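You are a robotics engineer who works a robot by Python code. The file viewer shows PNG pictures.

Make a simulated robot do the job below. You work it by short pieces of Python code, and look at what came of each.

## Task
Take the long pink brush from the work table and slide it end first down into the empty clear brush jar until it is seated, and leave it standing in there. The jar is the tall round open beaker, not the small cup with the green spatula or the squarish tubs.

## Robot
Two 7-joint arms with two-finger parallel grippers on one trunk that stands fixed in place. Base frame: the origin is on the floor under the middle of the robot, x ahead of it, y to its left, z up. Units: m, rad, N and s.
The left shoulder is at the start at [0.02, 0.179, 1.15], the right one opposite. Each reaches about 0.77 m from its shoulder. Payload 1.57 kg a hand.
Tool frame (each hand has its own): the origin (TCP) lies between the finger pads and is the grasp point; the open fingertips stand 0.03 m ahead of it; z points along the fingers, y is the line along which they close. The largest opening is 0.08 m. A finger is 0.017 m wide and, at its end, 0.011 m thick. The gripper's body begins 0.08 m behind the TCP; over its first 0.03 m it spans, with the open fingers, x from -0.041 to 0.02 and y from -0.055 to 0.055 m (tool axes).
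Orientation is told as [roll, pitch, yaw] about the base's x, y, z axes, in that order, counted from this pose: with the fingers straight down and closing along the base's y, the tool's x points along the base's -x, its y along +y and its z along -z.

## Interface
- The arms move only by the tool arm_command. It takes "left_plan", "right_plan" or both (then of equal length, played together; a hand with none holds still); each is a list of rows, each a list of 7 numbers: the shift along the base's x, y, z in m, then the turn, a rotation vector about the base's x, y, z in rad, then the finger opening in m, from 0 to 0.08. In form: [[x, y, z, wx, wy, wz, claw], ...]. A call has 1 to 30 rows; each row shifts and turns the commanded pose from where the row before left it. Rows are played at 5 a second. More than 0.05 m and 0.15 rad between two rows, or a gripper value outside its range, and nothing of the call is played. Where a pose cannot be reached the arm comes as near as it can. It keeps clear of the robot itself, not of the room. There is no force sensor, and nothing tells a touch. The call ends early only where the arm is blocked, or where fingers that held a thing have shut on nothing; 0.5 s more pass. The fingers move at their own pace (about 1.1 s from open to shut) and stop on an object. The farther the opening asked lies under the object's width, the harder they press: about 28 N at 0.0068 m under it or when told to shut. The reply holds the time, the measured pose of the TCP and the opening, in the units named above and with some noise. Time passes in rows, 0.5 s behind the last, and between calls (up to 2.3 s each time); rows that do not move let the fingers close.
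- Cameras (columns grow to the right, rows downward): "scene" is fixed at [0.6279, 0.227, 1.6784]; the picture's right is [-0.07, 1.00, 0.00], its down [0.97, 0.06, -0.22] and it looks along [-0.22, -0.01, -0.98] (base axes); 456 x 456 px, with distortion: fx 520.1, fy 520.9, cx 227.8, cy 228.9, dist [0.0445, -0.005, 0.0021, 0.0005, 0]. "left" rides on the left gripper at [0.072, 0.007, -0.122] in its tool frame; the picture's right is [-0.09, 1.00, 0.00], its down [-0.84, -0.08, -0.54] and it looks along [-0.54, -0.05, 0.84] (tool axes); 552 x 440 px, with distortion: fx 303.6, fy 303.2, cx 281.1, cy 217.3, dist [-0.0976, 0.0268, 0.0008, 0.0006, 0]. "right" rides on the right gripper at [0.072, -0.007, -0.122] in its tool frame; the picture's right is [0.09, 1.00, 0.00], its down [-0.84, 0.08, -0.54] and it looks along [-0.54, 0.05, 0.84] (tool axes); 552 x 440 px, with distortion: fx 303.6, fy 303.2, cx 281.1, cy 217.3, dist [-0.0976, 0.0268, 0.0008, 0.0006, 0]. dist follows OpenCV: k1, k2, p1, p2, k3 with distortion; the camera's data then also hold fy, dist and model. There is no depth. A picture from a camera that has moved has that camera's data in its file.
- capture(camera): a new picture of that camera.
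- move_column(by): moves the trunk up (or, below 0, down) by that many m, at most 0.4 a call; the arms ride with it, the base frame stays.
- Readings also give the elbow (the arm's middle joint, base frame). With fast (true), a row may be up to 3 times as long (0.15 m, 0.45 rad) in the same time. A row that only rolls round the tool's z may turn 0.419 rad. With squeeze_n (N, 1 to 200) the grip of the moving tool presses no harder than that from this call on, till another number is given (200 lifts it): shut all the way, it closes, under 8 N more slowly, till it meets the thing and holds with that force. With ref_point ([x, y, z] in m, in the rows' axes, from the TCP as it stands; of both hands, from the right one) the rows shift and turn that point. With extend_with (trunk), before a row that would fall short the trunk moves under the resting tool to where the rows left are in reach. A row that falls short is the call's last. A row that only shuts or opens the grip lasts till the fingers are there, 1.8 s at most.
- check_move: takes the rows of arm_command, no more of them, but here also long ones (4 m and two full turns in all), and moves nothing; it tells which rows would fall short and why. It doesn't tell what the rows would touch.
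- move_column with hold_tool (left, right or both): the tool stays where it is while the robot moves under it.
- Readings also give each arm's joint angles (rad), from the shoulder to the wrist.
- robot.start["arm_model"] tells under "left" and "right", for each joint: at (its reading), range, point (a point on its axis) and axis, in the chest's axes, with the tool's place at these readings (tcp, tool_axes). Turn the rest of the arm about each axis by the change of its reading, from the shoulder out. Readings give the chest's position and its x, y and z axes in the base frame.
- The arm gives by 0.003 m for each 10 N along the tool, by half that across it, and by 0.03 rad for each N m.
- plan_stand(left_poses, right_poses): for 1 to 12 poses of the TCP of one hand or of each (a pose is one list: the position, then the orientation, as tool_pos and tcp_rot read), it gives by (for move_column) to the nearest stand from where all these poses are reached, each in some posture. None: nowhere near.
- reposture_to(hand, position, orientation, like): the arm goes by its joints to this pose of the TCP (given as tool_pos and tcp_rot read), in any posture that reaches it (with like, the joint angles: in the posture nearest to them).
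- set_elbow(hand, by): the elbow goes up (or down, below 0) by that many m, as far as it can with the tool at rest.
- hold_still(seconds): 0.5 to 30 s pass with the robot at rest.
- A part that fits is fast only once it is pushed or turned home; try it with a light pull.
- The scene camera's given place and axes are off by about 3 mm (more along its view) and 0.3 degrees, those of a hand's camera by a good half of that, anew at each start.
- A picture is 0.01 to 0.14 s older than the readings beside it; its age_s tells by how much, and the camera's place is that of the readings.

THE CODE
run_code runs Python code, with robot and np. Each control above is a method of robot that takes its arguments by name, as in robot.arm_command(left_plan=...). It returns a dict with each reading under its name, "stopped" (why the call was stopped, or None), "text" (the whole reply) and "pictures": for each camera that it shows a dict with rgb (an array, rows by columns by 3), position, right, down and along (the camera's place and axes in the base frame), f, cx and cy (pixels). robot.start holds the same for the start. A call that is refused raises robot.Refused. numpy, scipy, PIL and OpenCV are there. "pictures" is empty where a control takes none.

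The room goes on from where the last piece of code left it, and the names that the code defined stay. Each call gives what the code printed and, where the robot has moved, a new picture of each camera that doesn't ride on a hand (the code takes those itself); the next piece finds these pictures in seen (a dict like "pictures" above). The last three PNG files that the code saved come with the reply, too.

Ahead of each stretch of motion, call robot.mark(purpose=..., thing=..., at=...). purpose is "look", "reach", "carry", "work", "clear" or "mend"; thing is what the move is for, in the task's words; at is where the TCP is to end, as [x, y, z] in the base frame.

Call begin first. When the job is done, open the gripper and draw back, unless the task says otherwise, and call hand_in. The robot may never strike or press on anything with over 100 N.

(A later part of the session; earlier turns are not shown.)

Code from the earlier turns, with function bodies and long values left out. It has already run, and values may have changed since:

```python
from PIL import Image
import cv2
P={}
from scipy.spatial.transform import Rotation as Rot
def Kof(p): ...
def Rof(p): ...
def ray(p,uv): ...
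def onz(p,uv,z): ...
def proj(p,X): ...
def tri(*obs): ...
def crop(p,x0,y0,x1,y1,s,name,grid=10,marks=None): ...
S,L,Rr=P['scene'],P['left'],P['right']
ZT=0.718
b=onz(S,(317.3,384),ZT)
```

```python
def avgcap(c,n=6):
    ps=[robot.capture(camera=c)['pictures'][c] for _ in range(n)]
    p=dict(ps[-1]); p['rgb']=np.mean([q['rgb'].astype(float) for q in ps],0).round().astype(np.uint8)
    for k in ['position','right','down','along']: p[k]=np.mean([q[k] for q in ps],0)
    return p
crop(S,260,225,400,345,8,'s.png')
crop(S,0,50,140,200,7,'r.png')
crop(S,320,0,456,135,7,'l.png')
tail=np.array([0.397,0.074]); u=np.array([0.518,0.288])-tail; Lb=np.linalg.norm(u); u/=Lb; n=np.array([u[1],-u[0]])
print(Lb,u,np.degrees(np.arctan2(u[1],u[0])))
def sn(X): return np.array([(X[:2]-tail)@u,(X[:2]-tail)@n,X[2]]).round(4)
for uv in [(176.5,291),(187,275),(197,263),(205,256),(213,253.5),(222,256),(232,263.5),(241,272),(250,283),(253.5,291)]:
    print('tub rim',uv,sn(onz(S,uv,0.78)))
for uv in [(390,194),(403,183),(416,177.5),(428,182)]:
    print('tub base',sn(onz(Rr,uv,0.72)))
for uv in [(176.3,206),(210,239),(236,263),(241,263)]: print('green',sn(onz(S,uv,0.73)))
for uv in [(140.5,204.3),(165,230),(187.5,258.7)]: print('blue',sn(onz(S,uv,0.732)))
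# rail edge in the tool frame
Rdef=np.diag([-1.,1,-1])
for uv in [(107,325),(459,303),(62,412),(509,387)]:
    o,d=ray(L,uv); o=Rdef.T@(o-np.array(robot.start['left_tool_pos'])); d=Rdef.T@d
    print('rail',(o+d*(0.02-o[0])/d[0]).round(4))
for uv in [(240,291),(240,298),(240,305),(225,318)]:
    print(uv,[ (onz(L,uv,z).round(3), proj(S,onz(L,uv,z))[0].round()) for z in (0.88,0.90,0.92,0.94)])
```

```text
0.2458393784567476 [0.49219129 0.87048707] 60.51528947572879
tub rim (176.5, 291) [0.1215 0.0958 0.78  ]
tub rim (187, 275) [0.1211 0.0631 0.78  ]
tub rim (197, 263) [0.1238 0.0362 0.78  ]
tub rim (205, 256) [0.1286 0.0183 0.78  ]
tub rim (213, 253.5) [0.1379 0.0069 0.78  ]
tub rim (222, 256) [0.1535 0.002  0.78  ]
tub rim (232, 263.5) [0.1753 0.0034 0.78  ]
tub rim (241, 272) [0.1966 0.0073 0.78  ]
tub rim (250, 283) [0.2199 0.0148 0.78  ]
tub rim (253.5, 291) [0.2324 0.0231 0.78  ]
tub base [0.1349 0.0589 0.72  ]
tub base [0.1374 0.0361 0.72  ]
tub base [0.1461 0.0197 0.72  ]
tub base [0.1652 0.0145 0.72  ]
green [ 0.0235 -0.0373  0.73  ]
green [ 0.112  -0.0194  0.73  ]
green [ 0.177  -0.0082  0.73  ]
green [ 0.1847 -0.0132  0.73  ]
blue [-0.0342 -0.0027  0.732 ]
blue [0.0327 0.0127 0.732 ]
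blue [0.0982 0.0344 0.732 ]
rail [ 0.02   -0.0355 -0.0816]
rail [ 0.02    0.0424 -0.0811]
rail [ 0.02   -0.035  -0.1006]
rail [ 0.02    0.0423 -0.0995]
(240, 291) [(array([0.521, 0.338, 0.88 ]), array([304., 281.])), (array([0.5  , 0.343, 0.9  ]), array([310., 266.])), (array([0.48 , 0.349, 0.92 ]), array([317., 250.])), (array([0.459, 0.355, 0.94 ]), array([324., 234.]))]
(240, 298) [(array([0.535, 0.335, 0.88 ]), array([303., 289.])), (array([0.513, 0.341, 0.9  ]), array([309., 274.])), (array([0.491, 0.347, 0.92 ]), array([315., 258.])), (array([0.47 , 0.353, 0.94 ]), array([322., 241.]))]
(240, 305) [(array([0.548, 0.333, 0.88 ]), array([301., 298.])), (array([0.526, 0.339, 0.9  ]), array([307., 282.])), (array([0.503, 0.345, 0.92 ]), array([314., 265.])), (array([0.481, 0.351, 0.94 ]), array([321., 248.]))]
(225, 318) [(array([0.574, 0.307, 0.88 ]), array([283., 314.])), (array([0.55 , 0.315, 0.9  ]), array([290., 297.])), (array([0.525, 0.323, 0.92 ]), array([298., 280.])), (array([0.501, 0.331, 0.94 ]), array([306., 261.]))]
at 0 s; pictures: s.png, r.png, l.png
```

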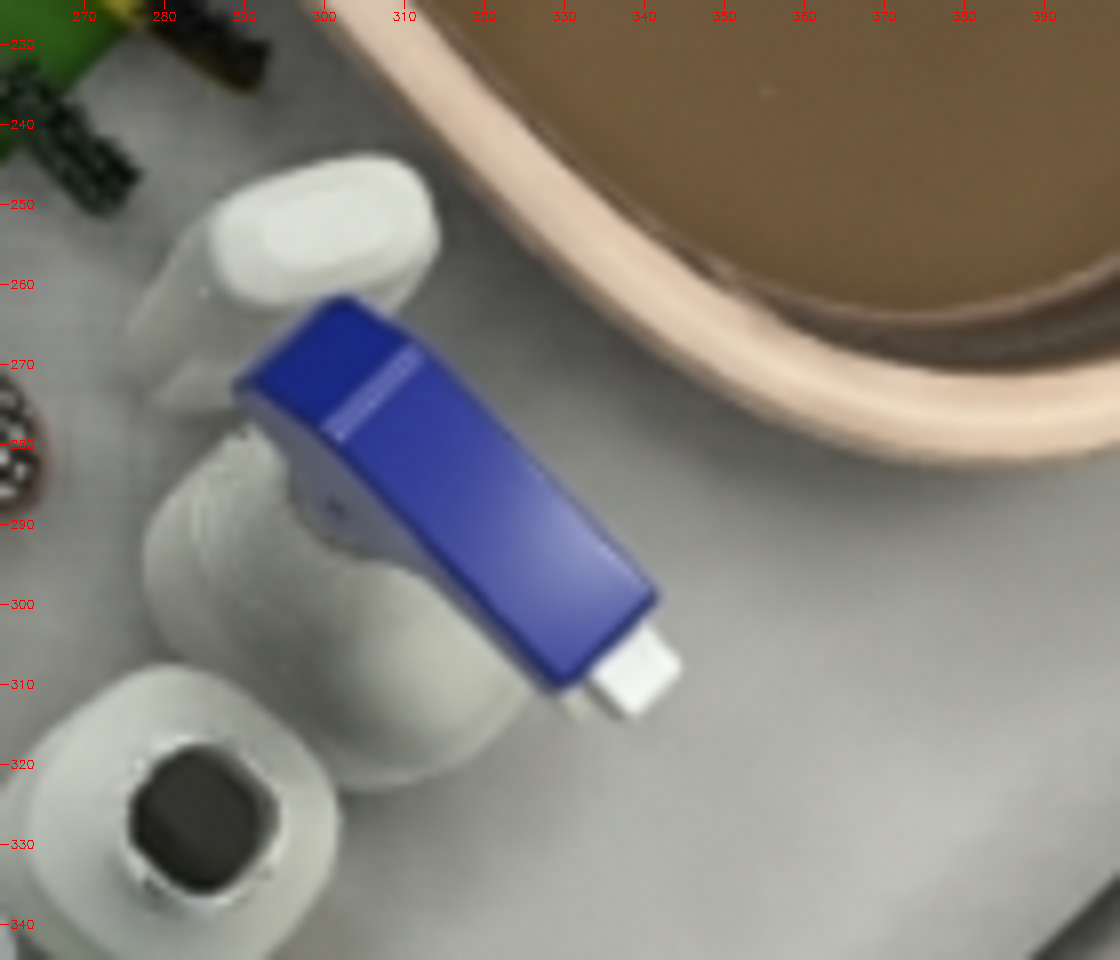

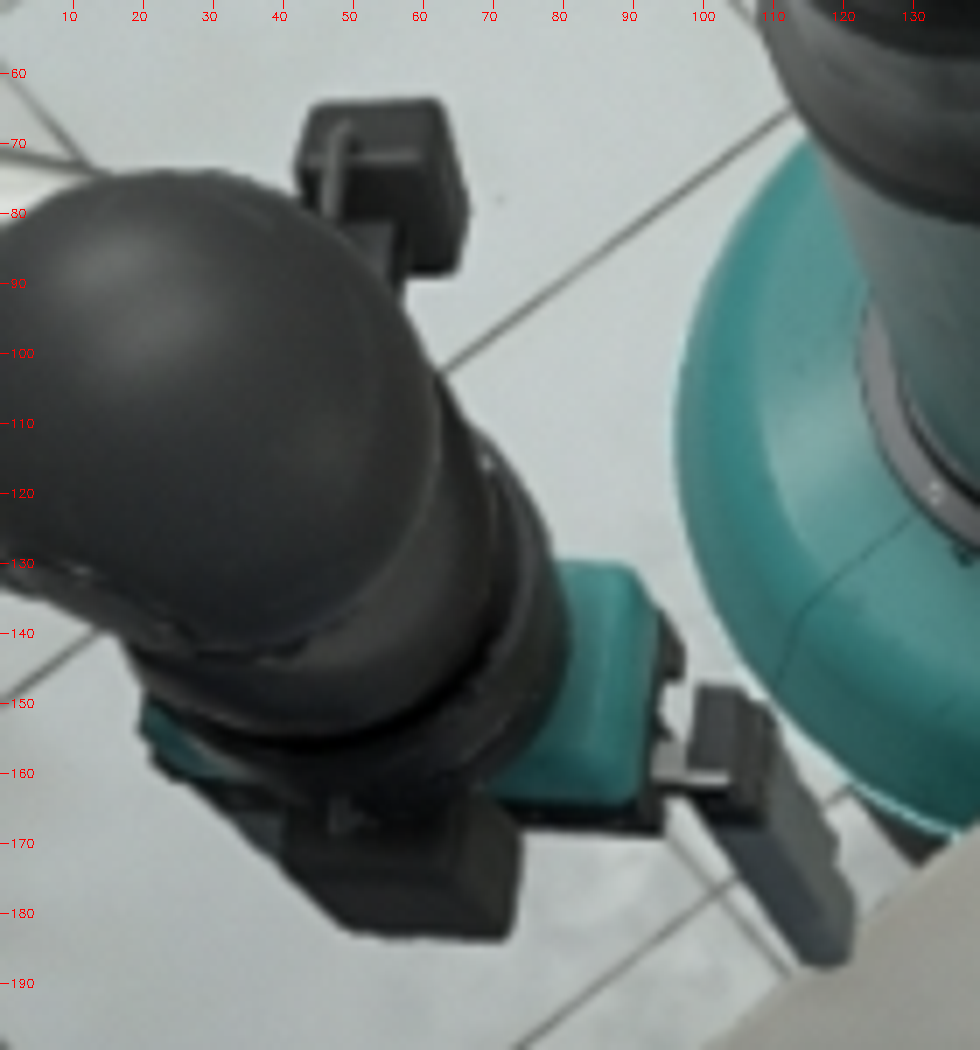

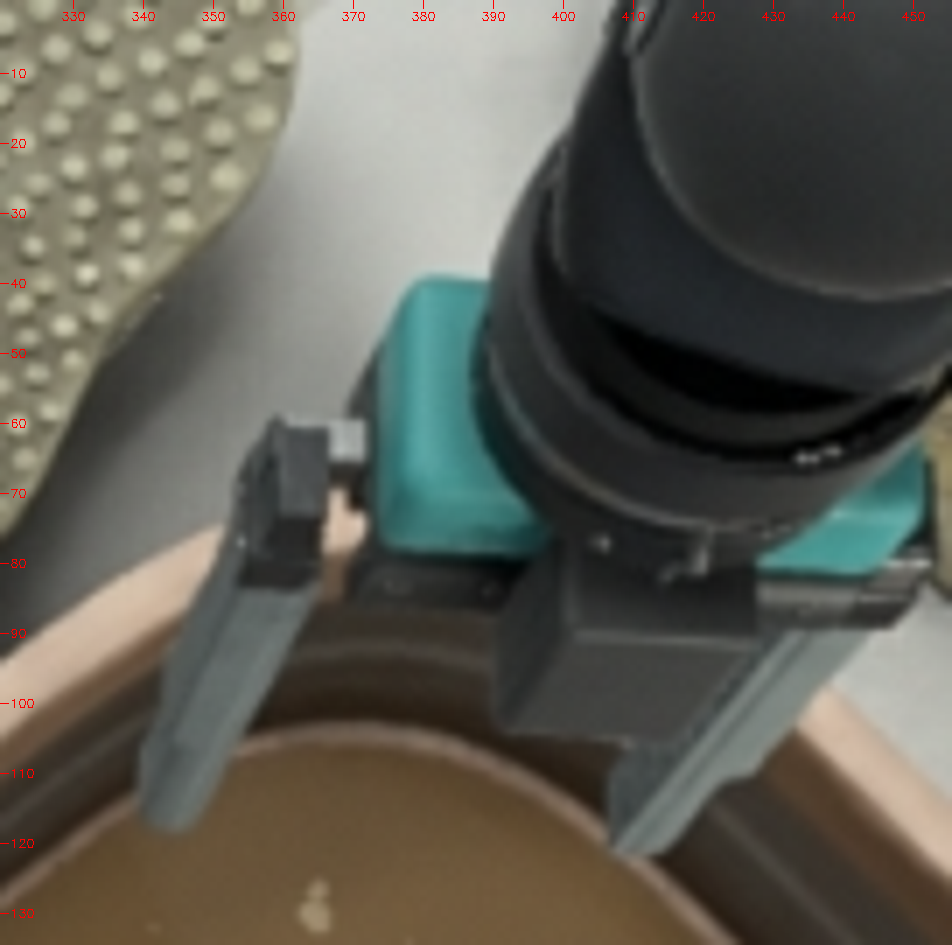

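```python
from scipy.spatial.transform import Slerp
from scipy.optimize import least_squares
def Rrpy(r): return Rot.from_euler('xyz',r).as_matrix()@Rdef
def rpyR(R): return Rot.from_matrix(R@Rdef.T).as_euler('xyz')
def Raz(az,el,camup):
    az,el=np.radians([az,el]); z=np.array([np.cos(el)*np.cos(az),np.cos(el)*np.sin(az),-np.sin(el)])
    x=np.array([np.sin(el)*np.cos(az),np.sin(el)*np.sin(az),np.cos(el)])*(1 if camup else -1)
    return np.stack([x,np.cross(z,x),z],1)
AM=robot.start['arm_model']
def fk(h,q,cz=1.15):
    m=AM[h];R=np.eye(3);t=np.zeros(3);pts=[]
    for i in range(7):
        p=np.array(m['point'][i]);a=np.array(m['axis'][i]);a=a/np.linalg.norm(a)
        pts.append(R@p+t+[0,0,cz])
        Ri=Rot.from_rotvec(a*(q[i]-m['at'][i])).as_matrix()
        t=t+R@(p-Ri@p);R=R@Ri
    return R@np.array(m['tcp'])+t+[0,0,cz],R@np.array(m['tool_axes']).T,np.array(pts)
def ik(h,p,R,q0,cz=1.15):
    rg=np.array(AM[h]['range'])
    def f(q):
        a,b,_=fk(h,q,cz); return np.r_[(a-p)*10,Rot.from_matrix(b@R.T).as_rotvec()*2,0.03*(q-q0)]
    s=least_squares(f,np.clip(q0,rg[:,0]+.021,rg[:,1]-.021),bounds=(rg[:,0]+.02,rg[:,1]-.02))
    return s.x,np.linalg.norm(s.fun[:3])/10,np.linalg.norm(s.fun[3:6])/2
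def ease(N,a=0.25):
    t=(np.arange(N*20)+.5)/(N*20); v=np.minimum(1,np.minimum(t,1-t)/a); s=np.cumsum(v)/v.sum(); return s[19::20]
def bez(pts,t):
    pts=[np.array(p,float) for p in pts]
    while len(pts)>1: pts=[a*(1-t)+b*t for a,b in zip(pts,pts[1:])]
    return pts[0]
def rint(R0,R1,t): return Rot.from_rotvec(Rot.from_matrix(R1@R0.T).as_rotvec()*t).as_matrix()@R0
def torows(p0,R0,poses):
    rows=[]
    for p,R,g in poses:
        rows.append([*map(float,p-p0),*map(float,Rot.from_matrix(R@R0.T).as_rotvec()),float(g)]);p0,R0=p,R
    return rows
def mx(rows):
    a=np.array(rows);return len(a),np.linalg.norm(a[:,:3],axis=1).max().round(4),np.linalg.norm(a[:,3:6],axis=1).max().round(3)
cur={h:(np.array(robot.start[h+'_tool_pos']),Rrpy(robot.start[h+'_tcp_rot'])) for h in ['left','right']}
Rg=Raz(60.5,81,False)
g=np.r_[tail+u*0.082,ZT+0.003]-Rg[:,2]*0.03
pre=g-Rg[:,2]*0.055
print(g,pre,rpyR(Rg))
p0,R0=cur['right']
posesR=[(bez([p0,pre-Rg[:,2]*0.10,pre],t),rint(R0,Rg,t),0.08+(0.032-0.08)*t) for t in ease(11)]
rowsR=torows(p0,R0,posesR);print(mx(rowsR))
Rh=Raz(75,0,False); H=np.array([0.47,0.12,0.97])
print(robot.check_move(right_plan=torows(p0,R0,posesR+[(g,Rg,.032),(pre,Rg,.032),(H-Rh[:,2]*.027,Rh,.032)]))['text'])
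q=np.array(robot.start['right_joint angles'])
for p,R,_ in posesR+[(g,Rg,0)]: q,e1,e2=ik('right',p,R,q)
print(q.round(2),e1,e2,fk('right',q)[2][[3,5]].round(3))
p0,R0=cur['left']
for dz,el in [(0.14,35),(0.09,42)]:
    Rl=Raz(-15,el,True); gl=H+[0,0,dz]-Rl[:,2]*.012
    Rj=Raz(-5,el,True); J=np.array([.681,.388,.722+.082+dz])-Rj[:,2]*.012
    keys=[(gl-Rl[:,2]*.07,Rl,.05),(gl,Rl,.05),(J+[0,0,.2],Rj,.05),(J,Rj,.05)]
    print(robot.check_move(left_plan=torows(p0,R0,keys))['text'])
    q=np.array(robot.start['left_joint angles']);a,A=p0,R0
    for b_,B,_ in keys:
        for t in np.linspace(0,1,12)[1:]: q,e1,e2=ik('left',a+(b_-a)*t,rint(A,B,t),q)
        a,A=b_,B; print(q.round(2),round(e1,4),round(e2,4),fk('left',q)[2][[3,5]].round(3).tolist())
```

```text
[0.43504873 0.14129533 0.75063065] [0.43081196 0.13380688 0.80495351] [-1.11022302e-16 -1.57079633e-01  1.05592420e+00]
(11, np.float64(0.0292), np.float64(0.129))
right hand would fall short: row 12 (row 12: joint 7 at its end (1 is at the shoulder); short by 0.016 m and 0.0 rad; another posture of the arm reaches the last pose; with extend_with the robot looks for a place from which the rows are in reach)
[ 1.34 -0.18 -2.    0.95 -1.59  0.96 -2.98] 0.0032632422140936868 0.02640346732856601 [[ 0.292 -0.102  1.073]
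 [ 0.411  0.112  0.958]]
left hand would fall short: row 1, 2, 3, 4 (row 1: joint 2, 7 at its end (1 is at the shoulder); short by 0.038 m and 0.349 rad; another posture of the arm reaches the last pose; with extend_with the robot looks for a place from which the rows are in reach)
[ 0.06  2.55  0.03  2.35  2.72 -0.01  2.98] 0.0172 0.2133 [[0.033, 0.342, 1.393], [0.251, 0.241, 1.27]]
[-0.27  2.55  0.15  2.25  2.84  0.2   2.79] 0.0189 0.2221 [[0.112, 0.339, 1.377], [0.301, 0.229, 1.219]]
[-0.99  2.52  0.51  0.73  2.76 -0.61  2.68] 0.0001 0.0003 [[0.238, 0.338, 1.264], [0.5, 0.404, 1.271]]
[-1.13  2.49  0.31  1.14  2.84 -0.03  2.68] 0.03 0.0925 [[0.246, 0.349, 1.226], [0.478, 0.376, 1.091]]
left hand would fall short: row 1, 2, 3, 4 (row 1: joint 2, 7 at its end (1 is at the shoulder); short by 0.042 m and 0.401 rad; another posture of the arm reaches the last pose; with extend_with the robot looks for a place from which the rows are in reach)
[-0.08  2.55  0.06  2.31  2.7  -0.05  2.98] 0.0189 0.2317 [[0.066, 0.341, 1.389], [0.273, 0.241, 1.247]]
[-0.4   2.55  0.16  2.21  2.84  0.17  2.77] 0.0204 0.2416 [[0.141, 0.339, 1.363], [0.315, 0.23, 1.188]]
[-1.13  2.55  0.61  0.6   2.66 -0.73  2.71] 0.0001 0.0007 [[0.256, 0.329, 1.235], [0.516, 0.402, 1.242]]
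[-1.13  2.55  0.21  1.19  2.84 -0.03  2.75] 0.0554 0.1039 [[0.253, 0.338, 1.229], [0.473, 0.368, 1.074]]
at 0 s; pictures: scene
```

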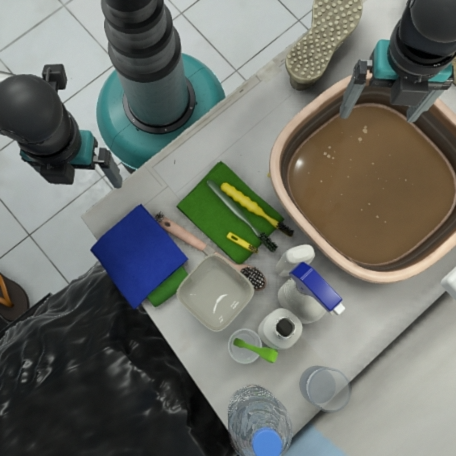

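```python
rng=np.random.default_rng(0)
def allik(h,p,R,cz=1.15,N=30):
    rg=np.array(AM[h]['range']);out=[]
    for i in range(N):
        q=rng.uniform(rg[:,0],rg[:,1])*0.8
        for k in range(2): q,e1,e2=ik(h,p,R,q,cz)
        if e1<.001 and e2<.01: out.append(q)
    out.sort(key=lambda q:fk(h,q,cz)[2][3][2])
    return out
Rl=Raz(-15,35,True); gl=H+[0,0,.14]-Rl[:,2]*.012
Rj=Raz(-5,35,True); J=np.array([.681,.388,.722+.222])-Rj[:,2]*.012
for nm,p,R in [('handover',gl,Rl),('jar',J,Rj)]:
    print(nm)
    for q in allik('left',p,R): print(q.round(2),fk('left',q)[2][[3,5]].round(2).tolist())
print('pick')
for q in allik('right',g,Rg): print(q.round(2),fk('right',q)[2][[3,5]].round(2).tolist())
```

```text
handover
[ 0.86  0.31 -0.23  2.27  0.54 -1.99 -2.76] [[0.25, 0.26, 0.99], [0.29, 0.17, 1.24]]
[ 0.86  0.32 -0.23  2.27 -2.6   1.99  0.38] [[0.25, 0.26, 0.99], [0.29, 0.17, 1.24]]
[ 0.86  0.32 -0.23  2.27 -2.6   1.99  0.38] [[0.25, 0.26, 0.99], [0.29, 0.17, 1.24]]
[ 0.9   0.43 -0.31  2.27 -2.51  1.92  0.5 ] [[0.25, 0.29, 1.0], [0.29, 0.17, 1.24]]
[ 0.96  0.59 -0.44  2.27 -2.4   1.8   0.64] [[0.24, 0.33, 1.03], [0.29, 0.17, 1.24]]
[ 1.01  0.65 -0.51  2.27  0.78 -1.75 -2.44] [[0.24, 0.35, 1.04], [0.29, 0.17, 1.24]]
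[ 1.04  0.69 -0.55  2.27 -2.33  1.71  0.73] [[0.23, 0.35, 1.05], [0.29, 0.17, 1.24]]
[ 1.05  0.71 -0.57  2.27 -2.32  1.69  0.75] [[0.23, 0.36, 1.06], [0.29, 0.17, 1.24]]
[ 1.22  0.86 -0.8   2.27  0.9  -1.54 -2.26] [[0.22, 0.39, 1.1], [0.29, 0.17, 1.24]]
[ 1.29  0.9  -0.88  2.27  0.93 -1.49 -2.22] [[0.22, 0.39, 1.11], [0.29, 0.17, 1.24]]
[ 1.49  0.97 -1.12  2.27 -2.17  1.37  1.01] [[0.21, 0.41, 1.15], [0.29, 0.17, 1.24]]
[ 1.68  1.01 -1.35  2.27  1.   -1.27 -2.07] [[0.2, 0.41, 1.18], [0.29, 0.17, 1.24]]
[ 1.78  1.02 -1.46  2.27 -2.13  1.22  1.11] [[0.19, 0.41, 1.19], [0.29, 0.17, 1.24]]
[-0.94  2.15  1.2   2.27 -2.1   1.01  1.25] [[0.17, 0.41, 1.25], [0.29, 0.17, 1.24]]
[-0.53  2.33  0.71  2.27 -2.12  0.73  1.47] [[0.15, 0.38, 1.32], [0.29, 0.17, 1.24]]
[-0.47  2.39  0.63  2.27 -2.13  0.67  1.53] [[0.14, 0.37, 1.34], [0.29, 0.17, 1.24]]
jar
[ 0.98  0.4   0.17  0.83  0.55 -1.01  2.57] [[0.26, 0.3, 1.02], [0.5, 0.4, 1.07]]
[ 0.98  0.39  0.19  0.83 -2.6   1.01 -0.58] [[0.26, 0.3, 1.02], [0.5, 0.4, 1.07]]
[ 1.    0.33  0.34  0.83  0.42 -1.05  2.49] [[0.26, 0.28, 1.02], [0.5, 0.4, 1.07]]
[ 1.01  0.28  0.45  0.83  0.34 -1.06  2.44] [[0.27, 0.27, 1.03], [0.5, 0.4, 1.07]]
[ 1.01  0.63 -0.41  0.83  0.97 -0.83  2.8 ] [[0.24, 0.34, 1.04], [0.5, 0.4, 1.07]]
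[ 1.22  0.08  1.13  0.83 -0.2  -1.09  2.08] [[0.3, 0.23, 1.06], [0.5, 0.4, 1.07]]
[ 1.26  0.06  1.21  0.83 -0.26 -1.08  2.04] [[0.3, 0.22, 1.07], [0.5, 0.4, 1.07]]
[ 1.18  0.78 -1.02  0.83 -1.78  0.63 -0.21] [[0.23, 0.37, 1.08], [0.5, 0.4, 1.07]]
[ 1.22  0.8  -1.11  0.83 -1.72  0.6  -0.2 ] [[0.23, 0.37, 1.09], [0.5, 0.4, 1.07]]
[ 1.22  0.8  -1.12  0.83  1.43 -0.6   2.94] [[0.23, 0.37, 1.09], [0.5, 0.4, 1.07]]
[ 1.26  0.81 -1.22  0.83  1.49 -0.57  2.95] [[0.23, 0.37, 1.09], [0.5, 0.4, 1.07]]
[ 1.28  0.82 -1.26  0.83  1.52 -0.55  2.95] [[0.23, 0.37, 1.1], [0.5, 0.4, 1.07]]
[ 1.28  0.82 -1.27  0.83 -1.62  0.55 -0.19] [[0.23, 0.37, 1.1], [0.5, 0.4, 1.07]]
[ 1.37  0.83 -1.48  0.83  1.67 -0.48  2.95] [[0.23, 0.37, 1.11], [0.5, 0.4, 1.07]]
[ 1.4   0.83 -1.54  0.83 -1.43  0.47 -0.2 ] [[0.23, 0.37, 1.11], [0.5, 0.4, 1.07]]
[ 1.44  0.83 -1.65  0.83 -1.34  0.43 -0.21] [[0.24, 0.37, 1.12], [0.5, 0.4, 1.07]]
[ 1.5   0.05  1.78  0.83 -0.7  -0.96  1.77] [[0.31, 0.22, 1.12], [0.5, 0.4, 1.07]]
[ 1.53  0.82 -1.86  0.83  1.99 -0.37  2.88] [[0.24, 0.37, 1.13], [0.5, 0.4, 1.07]]
[ 1.58  0.07  1.99  0.83  2.29  0.89 -1.46] [[0.31, 0.23, 1.14], [0.5, 0.4, 1.07]]
[ 1.66  0.12  2.19  0.83 -1.01 -0.81  1.6 ] [[0.31, 0.24, 1.16], [0.5, 0.4, 1.07]]
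[ 1.77  0.69 -2.55  0.83  0.01  0.24 -0.93] [[0.25, 0.35, 1.17], [0.5, 0.4, 1.07]]
[ 1.77  0.69 -2.55  0.83  0.01  0.24 -0.93] [[0.25, 0.35, 1.17], [0.5, 0.4, 1.07]]
[ 1.73  0.18  2.42  0.83 -1.2  -0.72  1.53] [[0.3, 0.25, 1.18], [0.5, 0.4, 1.07]]
pick
[ 0.7  -0.38 -0.59  0.89  0.17 -1.51 -0.37] [[0.21, -0.06, 0.96], [0.42, 0.11, 0.96]]
[ 0.7  -0.38 -0.59  0.89  0.17 -1.51 -0.37] [[0.21, -0.06, 0.96], [0.42, 0.11, 0.96]]
[ 0.7  -0.38 -0.59  0.89  0.17 -1.51 -0.37] [[0.21, -0.06, 0.96], [0.42, 0.11, 0.96]]
[ 0.7  -0.38 -0.59  0.89  0.17 -1.51 -0.37] [[0.21, -0.06, 0.96], [0.42, 0.11, 0.96]]
[ 0.7  -0.38 -0.59  0.89  0.17 -1.51 -0.37] [[0.21, -0.06, 0.96], [0.42, 0.11, 0.96]]
[ 0.7  -0.38 -0.59  0.89  0.17 -1.51 -0.37] [[0.21, -0.06, 0.96], [0.42, 0.11, 0.96]]
[ 0.71 -0.37 -0.61  0.89  0.21 -1.51 -0.35] [[0.21, -0.06, 0.96], [0.42, 0.11, 0.96]]
[ 0.73 -0.34 -0.68  0.89  0.27 -1.5  -0.32] [[0.21, -0.06, 0.96], [0.42, 0.11, 0.96]]
[ 0.73 -0.34 -0.68  0.89  0.28 -1.5  -0.31] [[0.22, -0.06, 0.96], [0.42, 0.11, 0.96]]
[ 0.74 -0.33 -0.7   0.89 -2.84  1.5   2.84] [[0.22, -0.07, 0.96], [0.42, 0.11, 0.96]]
[ 0.79 -0.28 -0.85  0.89 -2.69  1.47  2.91] [[0.23, -0.08, 0.97], [0.42, 0.11, 0.96]]
[ 0.83 -0.25 -0.94  0.89  0.55 -1.44 -0.19] [[0.23, -0.08, 0.98], [0.42, 0.11, 0.96]]
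[ 0.83 -0.25 -0.95  0.89  0.56 -1.44 -0.18] [[0.24, -0.09, 0.98], [0.42, 0.11, 0.96]]
[ 0.85 -0.24 -1.    0.89 -2.53  1.43  2.98] [[0.24, -0.09, 0.98], [0.42, 0.11, 0.96]]
[ 0.85 -0.24 -1.    0.89 -2.53  1.43  2.98] [[0.24, -0.09, 0.98], [0.42, 0.11, 0.96]]
[ 0.87 -0.23 -1.03  0.89  0.64 -1.42 -0.15] [[0.24, -0.09, 0.98], [0.42, 0.11, 0.96]]
[ 0.95 -0.19 -1.23  0.89  0.83 -1.35 -0.07] [[0.25, -0.1, 1.0], [0.42, 0.11, 0.96]]
[ 1.04 -0.16 -1.4   0.89  1.01 -1.27 -0.01] [[0.27, -0.1, 1.01], [0.42, 0.11, 0.96]]
[ 1.27 -0.18 -1.86  0.89  1.46 -1.05  0.08] [[0.29, -0.1, 1.06], [0.42, 0.11, 0.96]]
at 0 s; pictures: none, as the robot has not moved
```

```python
for z in [0.80,0.82,0.84,0.86,0.88]:
    print(z,[proj(S,onz(L,uv,z))[0].round().tolist() for uv in [(160,110),(175,158),(250,229),(320,255)]])
print('scene contour: (270,165) (297,225) (340,266) (385,283)')
def box(x,y,z,st=0.008):
    a=[np.linspace(l,h,max(2,int(abs(h-l)/st)+1)) for l,h in (x,y,z)]
    G=np.stack(np.meshgrid(*a,indexing='ij'),-1); m=np.ones(G.shape[:3],bool); m[1:-1,1:-1,1:-1]=False
    return G[m]
def cyl(r,z0,z1):
    return np.array([[r*np.cos(t),r*np.sin(t),z] for t in np.linspace(0,6.283,24) for z in np.linspace(z0,z1,12)])
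def hand(op,sy=1):
    o=op/2
    return np.vstack([box((-.01,.01),(o,o+.014),(-.08,.03)),box((-.01,.01),(-o-.014,-o),(-.08,.03)),box((-.021,.021),(-.044,.044),(-.135,-.08)),box((-.042,-.02),(-.016,.016),(-.135,-.08)),cyl(.037,-.25,-.13),box((.03,.097),(sy*.007-.016,sy*.007+.016),(-.155,-.11))])
def sdcyl(X,c,r,top):
    a=np.linalg.norm(X[:,:2]-c,axis=1)-r;b=X[:,2]-top
    return np.where((a>0)&(b>0),np.hypot(a,b),np.maximum(a,b))
def sdseg(X,c0,c1,r,top):
    c0=np.array(c0);d=np.array(c1)-c0;t=np.clip((X[:,:2]-c0)@d/(d@d),0,1)
    return sdcyl(X,c0+t[:,None]*d,r,top)
ZS=0.945
def obst(X):
    return dict(spray=sdseg(X,onz(S,(301,272),ZS)[:2],onz(S,(334,304),ZS)[:2],.015,ZS).min(),sbody=sdseg(X,(.53,.345),(.552,.36),.03,.86).min(),white=sdcyl(X,(.5945,.3086),.033,.893).min(),water=sdcyl(X,(.735,.28),.055,1.06).min(),basin=sdcyl(X,(.32,.47),.21,.86).min())
HP=hand(.04)
JC=np.array([.681,.388])
for sg in [0.172,0.22]:
  for camup in [False,True]:
    for lean,ld in [(0,0),(12,120),(20,120),(20,160),(20,80)]:
        best=None
        e=np.array([np.cos(np.radians(ld)),np.sin(np.radians(ld)),0]);Q=Rot.from_rotvec(np.cross([0,0,1],e)*np.radians(lean)).as_matrix()
        G=np.r_[JC,.723]-e*.055*np.tan(np.radians(lean))+Q[:,2]*sg
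        for az in range(-45,16,3):
            for el in range(10,61,3):
                R=Q@Raz(az,el,camup);p=G-R[:,2]*.015;w=p-R[:,2]*.21
                if np.linalg.norm(w[:2]-[.02,.179])>.543: continue
                o=obst(HP@R.T+p);c=min(o.values())
                if best is None or c>best[0]: best=(round(c,3),min(o,key=o.get),az,el,w.round(3))
        print(sg,camup,lean,ld,best)
```

```text
0.8 [[263.0, 159.0], [262.0, 192.0], [306.0, 261.0], [366.0, 300.0]]
0.82 [[269.0, 153.0], [268.0, 185.0], [310.0, 252.0], [368.0, 289.0]]
0.84 [[275.0, 147.0], [274.0, 177.0], [315.0, 241.0], [370.0, 277.0]]
0.86 [[281.0, 141.0], [280.0, 170.0], [319.0, 231.0], [372.0, 264.0]]
0.88 [[287.0, 134.0], [287.0, 162.0], [324.0, 220.0], [374.0, 251.0]]
scene contour: (270,165) (297,225) (340,266) (385,283)
0.172 False 0 0 (np.float64(0.006), 'spray', -6, 40, array([0.51 , 0.406, 1.04 ]))
0.172 False 12 120 (np.float64(0.013), 'spray', 6, 49, array([0.505, 0.423, 1.045]))
0.172 False 20 120 (np.float64(0.01), 'spray', 0, 46, array([0.48 , 0.465, 1.01 ]))
0.172 False 20 160 (np.float64(0.004), 'spray', -24, 55, array([0.475, 0.473, 1.014]))
0.172 False 20 80 (np.float64(0.009), 'spray', 9, 28, array([0.498, 0.435, 1.006]))
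0.172 True 0 0 (np.float64(0.002), 'spray', 15, 46, array([0.53 , 0.348, 1.057]))
0.172 True 12 120 (np.float64(0.014), 'spray', -18, 25, array([0.467, 0.486, 0.953]))
0.172 True 20 120 (np.float64(0.021), 'spray', -12, 34, array([0.461, 0.491, 0.96 ]))
0.172 True 20 160 (np.float64(0.018), 'basin', -30, 37, array([0.455, 0.503, 0.951]))
0.172 True 20 80 (np.float64(0.017), 'spray', -6, 16, array([0.476, 0.471, 0.948]))
0.22 False 0 0 (np.float64(0.029), 'water', -15, 31, array([0.495, 0.438, 1.059]))
0.22 False 12 120 (np.float64(0.045), 'spray', 0, 46, array([0.492, 0.445, 1.08 ]))
0.22 False 20 120 (np.float64(0.047), 'spray', 12, 49, array([0.481, 0.453, 1.074]))
0.22 False 20 160 (np.float64(0.022), 'spray', 15, 58, array([0.458, 0.396, 1.076]))
0.22 False 20 80 (np.float64(0.027), 'basin', 3, 19, array([0.483, 0.459, 1.015]))
0.22 True 0 0 (np.float64(0.03), 'water', 15, 43, array([0.522, 0.345, 1.096]))
0.22 True 12 120 (np.float64(0.035), 'spray', 6, 49, array([0.5  , 0.431, 1.092]))
0.22 True 20 120 (np.float64(0.041), 'spray', 0, 46, array([0.472, 0.48 , 1.055]))
0.22 True 20 160 (np.float64(0.02), 'spray', 12, 58, array([0.457, 0.402, 1.074]))
0.22 True 20 80 (np.float64(0.034), 'spray', 6, 22, array([0.489, 0.452, 1.029]))
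at 0 s; pictures: none, as the robot has not moved
```

```python
Rg=Raz(60.5,81,True)
g=np.r_[tail+u*0.084,ZT+0.002]-Rg[:,2]*0.03
pre=g-Rg[:,2]*0.05
p0,R0=cur['right']
posesR=[(bez([p0,pre-Rg[:,2]*0.10,pre],t),rint(R0,Rg,t),0.08+(0.03-0.08)*t) for t in ease(18,0.17)]
rowsR=torows(p0,R0,posesR);print(mx(rowsR))
Rh=Raz(62,0,True); H=np.array([0.45,0.12,0.97])
print(robot.check_move(right_plan=torows(p0,R0,posesR+[(g,Rg,.03),(pre,Rg,.03),(H-Rh[:,2]*.027,Rh,.03)]))['text'])
q=np.array(robot.start['right_joint angles'])
for p,R,_ in posesR+[(g,Rg,0)]: q,e1,e2=ik('right',p,R,q)
print(q.round(2),e1,e2,fk('right',q)[2][[3,5]].round(3))
p0,R0=cur['left']
Rl=Raz(-28,43,False); gl=H+[0,0,.136]-Rl[:,2]*.015
e=np.array([-.5,.866,0]);Q=Rot.from_rotvec(np.cross([0,0,1],e)*np.radians(10)).as_matrix()
Rj=Q@Raz(0,43,False); J=np.r_[JC,.723]+e*.007+Q[:,2]*.22-Rj[:,2]*.015
print(obst(HP@Rj.T+J))
keys=[(gl-Rl[:,2]*.07,Rl,.05),(gl,Rl,.05),(J+[-0.02,0,.17],Rj,.05),(J,Rj,.05)]
print(robot.check_move(left_plan=torows(p0,R0,keys))['text'])
for q in [np.array(robot.start['left_joint angles']),np.array([1.2,.9,-.8,2.2,1.5,-1.5,.5])]:
    a,A=p0,R0
    for b_,B,_ in keys:
        for t in np.linspace(0,1,12)[1:]: q,e1,e2=ik('left',a+(b_-a)*t,rint(A,B,t),q)
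        a,A=b_,B; print(q.round(2),round(e1,4),round(e2,4),fk('left',q)[2][[3,5]].round(3).tolist())
```

```text
(18, np.float64(0.0179), np.float64(0.14))
every row is in reach
[ 1.02 -0.18 -1.36  0.87 -2.17  1.28 -0.03] 3.182836762042839e-05 0.00011208448670816691 [[ 0.263 -0.1    1.008]
 [ 0.42   0.114  0.957]]
{'spray': np.float64(0.04330972103120823), 'sbody': np.float64(0.09465514452958285), 'white': np.float64(0.08156867659852618), 'water': np.float64(0.07259312336174387), 'basin': np.float64(0.0766091047432903)}
left hand would fall short: row 4 (row 4: joint 1, 5 at its end (1 is at the shoulder); short by 0.061 m and 0.0 rad; another posture of the arm reaches the last pose; with extend_with the robot looks for a place from which the rows are in reach)
[-0.16  2.15  0.59  2.27  1.81 -0.74  0.6 ] 0.0 0.0 [[0.071, 0.415, 1.315], [0.259, 0.221, 1.307]]
[-0.4   2.32  0.57  2.2   1.58 -0.53  0.8 ] 0.0 0.0 [[0.122, 0.383, 1.334], [0.305, 0.197, 1.259]]
[-1.03  2.23  0.87  0.93  2.26 -0.68 -0.17] 0.0 0.0002 [[0.196, 0.397, 1.235], [0.461, 0.449, 1.246]]
[-1.13  2.35  0.39  1.11  2.84 -0.15 -0.45] 0.0276 0.0939 [[0.224, 0.378, 1.217], [0.462, 0.42, 1.095]]
[ 1.41  1.05 -0.7   2.27  1.46 -1.55  0.66] 0.0 0.0 [[0.181, 0.423, 1.145], [0.259, 0.221, 1.307]]
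[ 1.3   0.96 -0.81  2.2   1.25 -1.45  0.64] 0.0 0.0 [[0.203, 0.405, 1.12], [0.305, 0.197, 1.259]]
[ 1.41  0.89 -0.75  0.93  1.25 -1.14 -0.06] 0.0 0.0001 [[0.22, 0.393, 1.139], [0.461, 0.449, 1.246]]
[ 1.09  0.8  -0.73  0.78  1.35 -0.79 -0.25] 0.0 0.0 [[0.221, 0.376, 1.069], [0.481, 0.449, 1.076]]
at 0 s; pictures: scene
```

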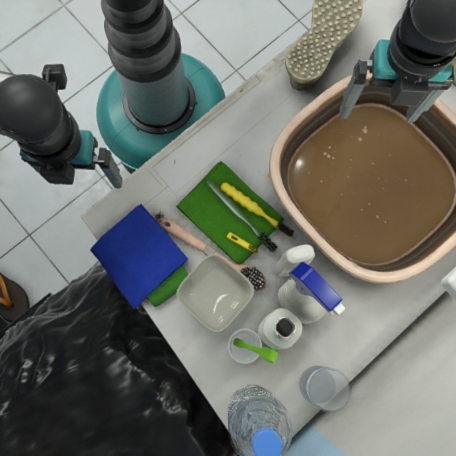

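```python
last={}
def play(left=None,right=None,**kw):
    a={}
    for h,ps in (('left',left),('right',right)):
        if ps is not None: a[h+'_plan']=torows(*cur[h],ps)
    r=robot.arm_command(**a,**kw)
    for h,ps in (('left',left),('right',right)):
        if ps is not None:
            cur[h]=(np.array(ps[-1][0]),ps[-1][1])
            print(h,'err',(np.array(r[h+'_tool_pos'])-cur[h][0]).round(4),Rot.from_matrix(Rrpy(r[h+'_tcp_rot'])@cur[h][1].T).as_rotvec().round(3))
    print(r['stopped']);print(r['text']);last.update(r);return r
robot.mark(purpose='reach',thing='long pink brush',at=g.tolist())
r=play(right=posesR)
R1=avgcap('right');L1=avgcap('left');S1=avgcap('scene')
axis=np.array([np.r_[tail+u*s,0.726] for s in [0,.04,.084,.12,.16]])
crop(R1,0,0,552,440,2,'r.png',grid=50,marks=proj(R1,axis))
crop(L1,40,130,240,280,6,'l.png')
```

```text
right err [-0.0019  0.001   0.0001] [-0.001 -0.003  0.   ]
None
time: 4.3
left_tool_pos: [0.3008, 0.4101, 1.0394]
left_tcp_rot: [-0.001, -0.001, 0.001]
left_opening: 0.0801
left_joint angles: [0.162, 1.792, 0.009, 1.88, 1.833, -1.665, 0.307]
left_elbow: [0.0399, 0.4677, 1.2184]
right_tool_pos: [0.4303, 0.1372, 0.7991]
right_tcp_rot: [0.003, 0.158, -2.085]
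right_opening: 0.029
right_joint angles: [1.14, -0.084, -1.436, 1.089, -2.047, 1.361, 0.105]
right_elbow: [0.2817, -0.1264, 1.0317]
right joints allow a turn about the tool's z of: [3.142, -3.142]
trunk travel left (down, up): [-0.203, 0.367]
chest position: [0.0001, 0.0008, 1.1496]
chest axes: [[1.0, 0.0, 0.0], [0.0, 1.0, 0.0], [0.0, 0.0, 1.0]]
at 4 s; pictures: scene, r.png, l.png
```

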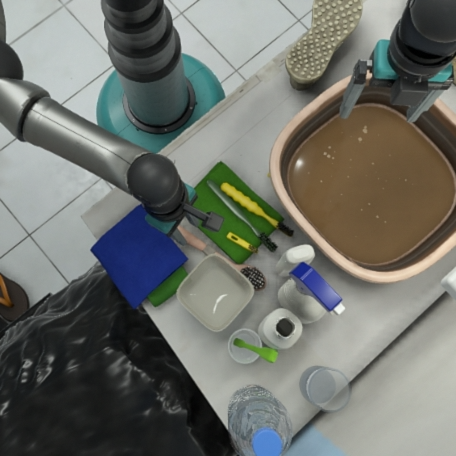

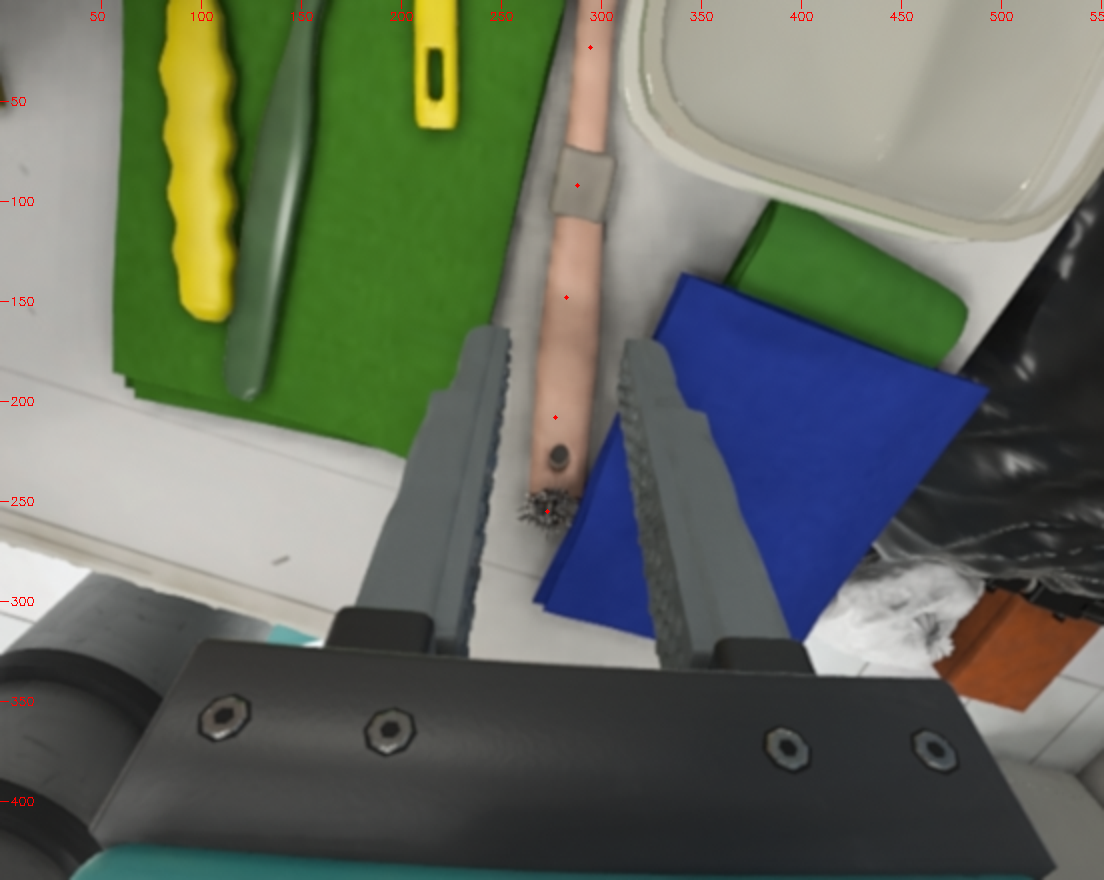

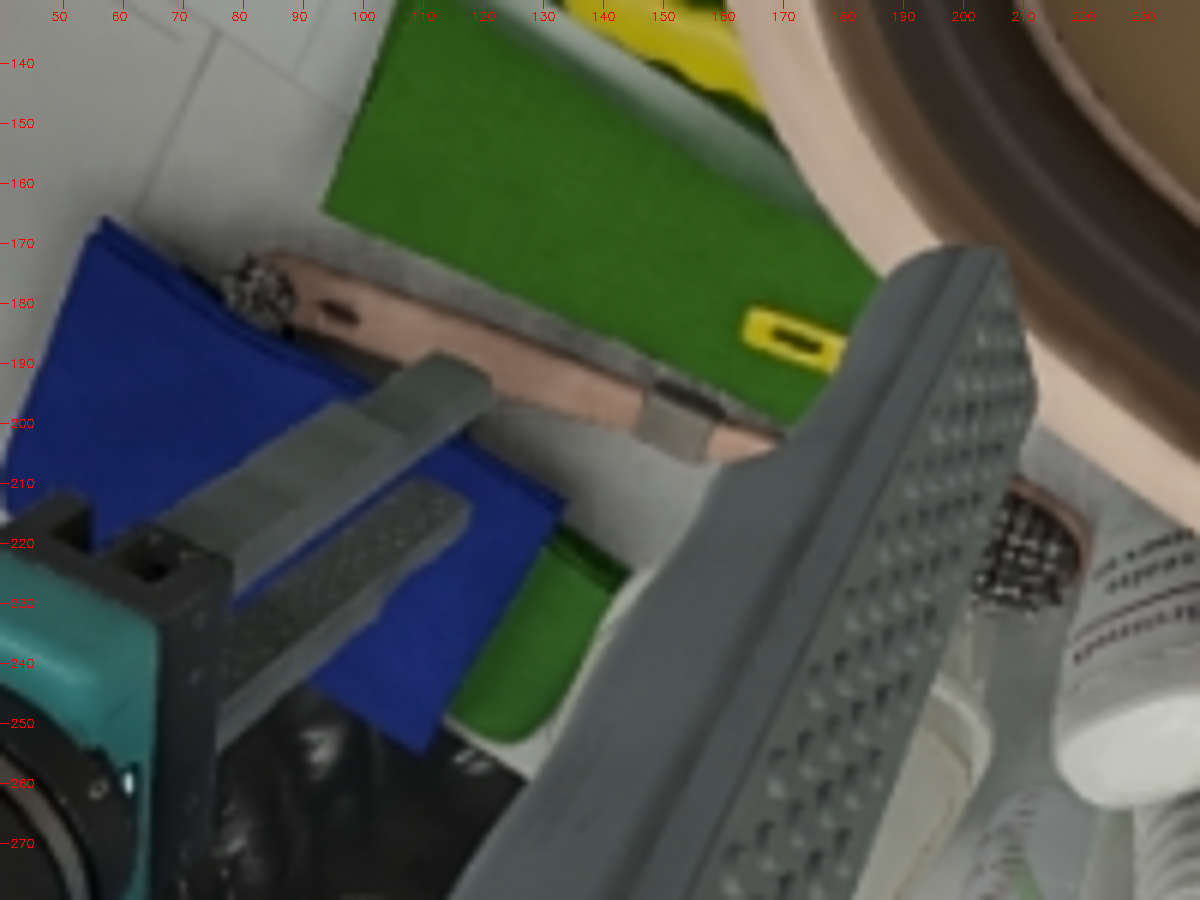

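```python
for nm,ob in dict(hole=[(R1,(278.8,228)),(Rr,(362.3,118)),(L,(95.7,181.5))],collar=[(R1,(291,91)),(Rr,(416,159.5)),(L,(152,200.7))],yh=[(R1,(217.3,37)),(Rr,(459,146.3)),(L,(172,186))],blue=[(R1,(341,136.5)),(Rr,(386,173)),(L,(133.5,214))],mark=[(R1,(140.3,280)),(S,(174.3,161.7)),(L,(67.2,101.3))]).items():
    print(nm,tri(*ob),sn(tri(*ob)[0]),tri(ob[0],ob[1])[0],tri(ob[0],ob[2])[0])
for uv in [(283.5,60),(303,60),(277,112),(300,112),(272.5,148),(299,148),(267.5,195),(296,195),(265,235),(293,235)]:
    print('brush',sn(onz(R1,uv,0.724)))
for uv in [(281,0),(260,90),(247,150)]: print('green',sn(onz(R1,uv,0.729)))
for uv in [(340,136),(326,168),(308,208),(289,252)]: print('blue',sn(onz(R1,uv,0.731)))
for uv in [(311,0),(308,45),(317,72),(340,88),(400,106)]: print('tub',sn(onz(R1,uv,0.775)))
crop(R1,220,50,360,270,5,'r.png')
```

```text
hole (array([0.4116, 0.0962, 0.729 ]), [array([-0.5, -1.3]), array([-0.2, -1.1]), array([-0.2,  0.9])]) [0.0265 0.0018 0.729 ] [0.4121 0.0961 0.7315] [0.4113 0.0944 0.7261]
collar (array([0.4577, 0.1792, 0.7257]), [array([-1. , -0.8]), array([-0.4, -0.7]), array([0. , 0.7])]) [0.1215 0.0011 0.7257] [0.4578 0.1787 0.7282] [0.458  0.1782 0.7229]
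yh (array([0.4308, 0.225 , 0.7334]), [array([-0.7, -1. ]), array([-0.4, -1.3]), array([0.1, 1. ])]) [ 0.1481 -0.0449  0.7334] [0.4313 0.2235 0.7373] [0.4304 0.2245 0.7311]
blue (array([0.4765, 0.1414, 0.7335]), [array([-0.3, -2.1]), array([-0.3, -1.3]), array([-0.4,  0.9])]) [0.0978 0.036  0.7335] [0.4761 0.1407 0.7375] [0.4772 0.1393 0.7287]
mark (array([0.284 , 0.0988, 0.7209]), [array([-0.4, -2.9]), array([-0.6, -0.7]), array([-0.6,  0.6])]) [-0.034  -0.1106  0.7209] [0.2889 0.1005 0.7296] [0.2831 0.0975 0.7201]
brush [ 0.139  -0.0047  0.724 ]
brush [0.1401 0.0074 0.724 ]
brush [ 0.1071 -0.006   0.724 ]
brush [0.1085 0.009  0.724 ]
brush [ 0.0832 -0.007   0.724 ]
brush [0.0848 0.011  0.724 ]
brush [ 0.0489 -0.008   0.724 ]
brush [0.0506 0.0127 0.724 ]
brush [ 0.0163 -0.0075  0.724 ]
brush [0.018  0.0139 0.724 ]
green [ 0.1708 -0.0092  0.729 ]
green [ 0.1199 -0.0178  0.729 ]
green [ 0.0814 -0.0239  0.729 ]
blue [0.0964 0.0363 0.731 ]
blue [0.0742 0.0302 0.731 ]
blue [0.044  0.0216 0.731 ]
blue [0.0068 0.0117 0.731 ]
tub [0.1612 0.0043 0.775 ]
tub [0.1426 0.0051 0.775 ]
tub [0.1313 0.0108 0.775 ]
tub [0.1252 0.0229 0.775 ]
tub [0.1201 0.0545 0.775 ]
at 4 s; pictures: r.png
```

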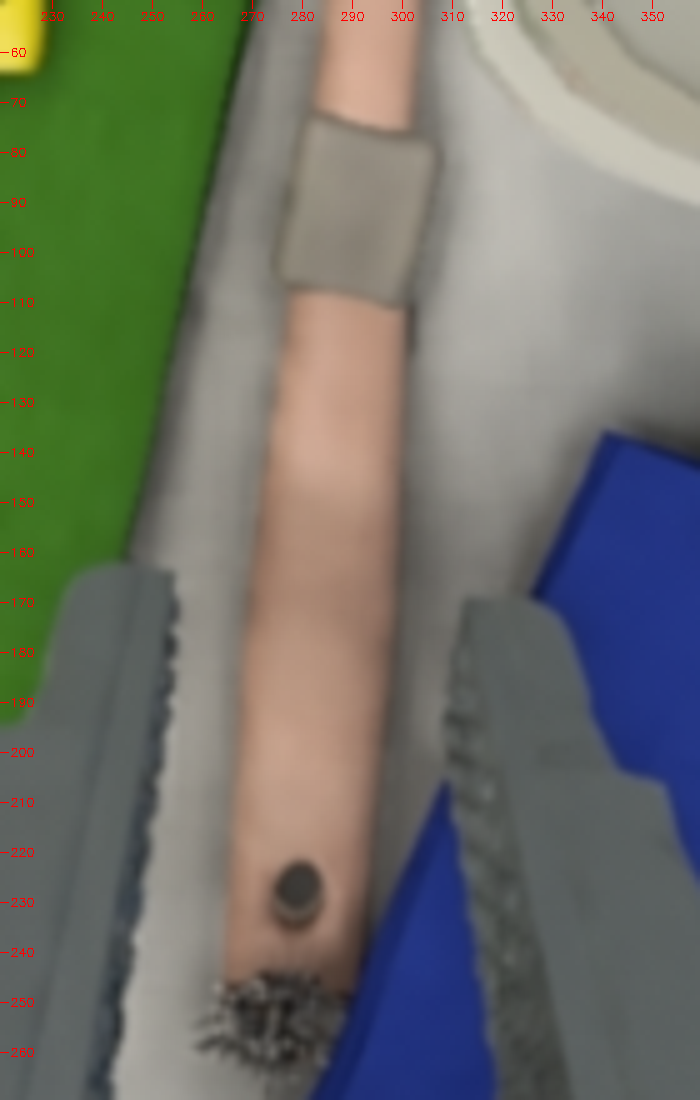

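```python
r=robot.capture(camera='right');print(r['text'])
def tcp_from_cam(p,h):
    sy=1 if h=='left' else -1
    Rc0=Rof(P[h]);R0=Rrpy(robot.start[h+'_tcp_rot']);t0=R0.T@(P[h]['position']-np.array(robot.start[h+'_tool_pos']))
    R=Rof(p)@Rc0.T@R0
    return p['position']-R@t0,R
a,b_=tcp_from_cam(R1,'right');print(a,a-cur['right'][0],rpyR(b_),sn(a+b_[:,2]*.03))
```

```text
taken
[0.43020405 0.13610077 0.79930748] [-0.00197746 -0.00012785  0.00029241] [ 1.37619595e-03  1.57972517e-01 -2.08642007e+00] [ 0.0751 -0.0016  0.7697]
at 4 s; pictures: none, as the robot has not moved
```

```python
cur['right']=(cur['right'][0]+[-0.0019,0.0004,0.0002],cur['right'][1])
g=np.r_[tail+u*0.081+n*0.003,0.7198]-Rg[:,2]*0.03
p0=cur['right'][0]
ps=[(bez([p0,g-Rg[:,2]*.03,g],t),Rg,0.03) for t in ease(5,.4)]+[(g,Rg,0.0)]
robot.mark(purpose='reach',thing='long pink brush',at=g.tolist())
r=play(right=ps)
R2=avgcap('right',3);L2=avgcap('left',3)
crop(R2,0,0,552,440,2,'r.png',grid=50)
crop(L2,40,130,240,280,6,'l.png')
```

```text
right err [-0.0004  0.0007  0.0018] [-0.001  0.001  0.003]
None
time: 6.1
left_tool_pos: [0.3004, 0.41, 1.0396]
left_tcp_rot: [-0.001, -0.003, 0.001]
left_opening: 0.0801
left_joint angles: [0.162, 1.791, 0.007, 1.88, 1.831, -1.665, 0.307]
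left_elbow: [0.0399, 0.4677, 1.2184]
right_tool_pos: [0.4368, 0.1396, 0.7512]
right_tcp_rot: [0.0, 0.156, -2.083]
right_opening: 0.0167
right_joint angles: [1.075, -0.159, -1.47, 0.881, -2.063, 1.243, 0.002]
right_elbow: [0.2689, -0.1026, 1.018]
right joints allow a turn about the tool's z of: [3.142, -2.967]
trunk travel left (down, up): [-0.203, 0.367]
chest position: [-0.0003, 0.0006, 1.1497]
chest axes: [[1.0, 0.0, 0.0004], [0.0, 1.0, 0.0002], [-0.0004, -0.0002, 1.0]]
at 6 s; pictures: scene, r.png, l.png
```

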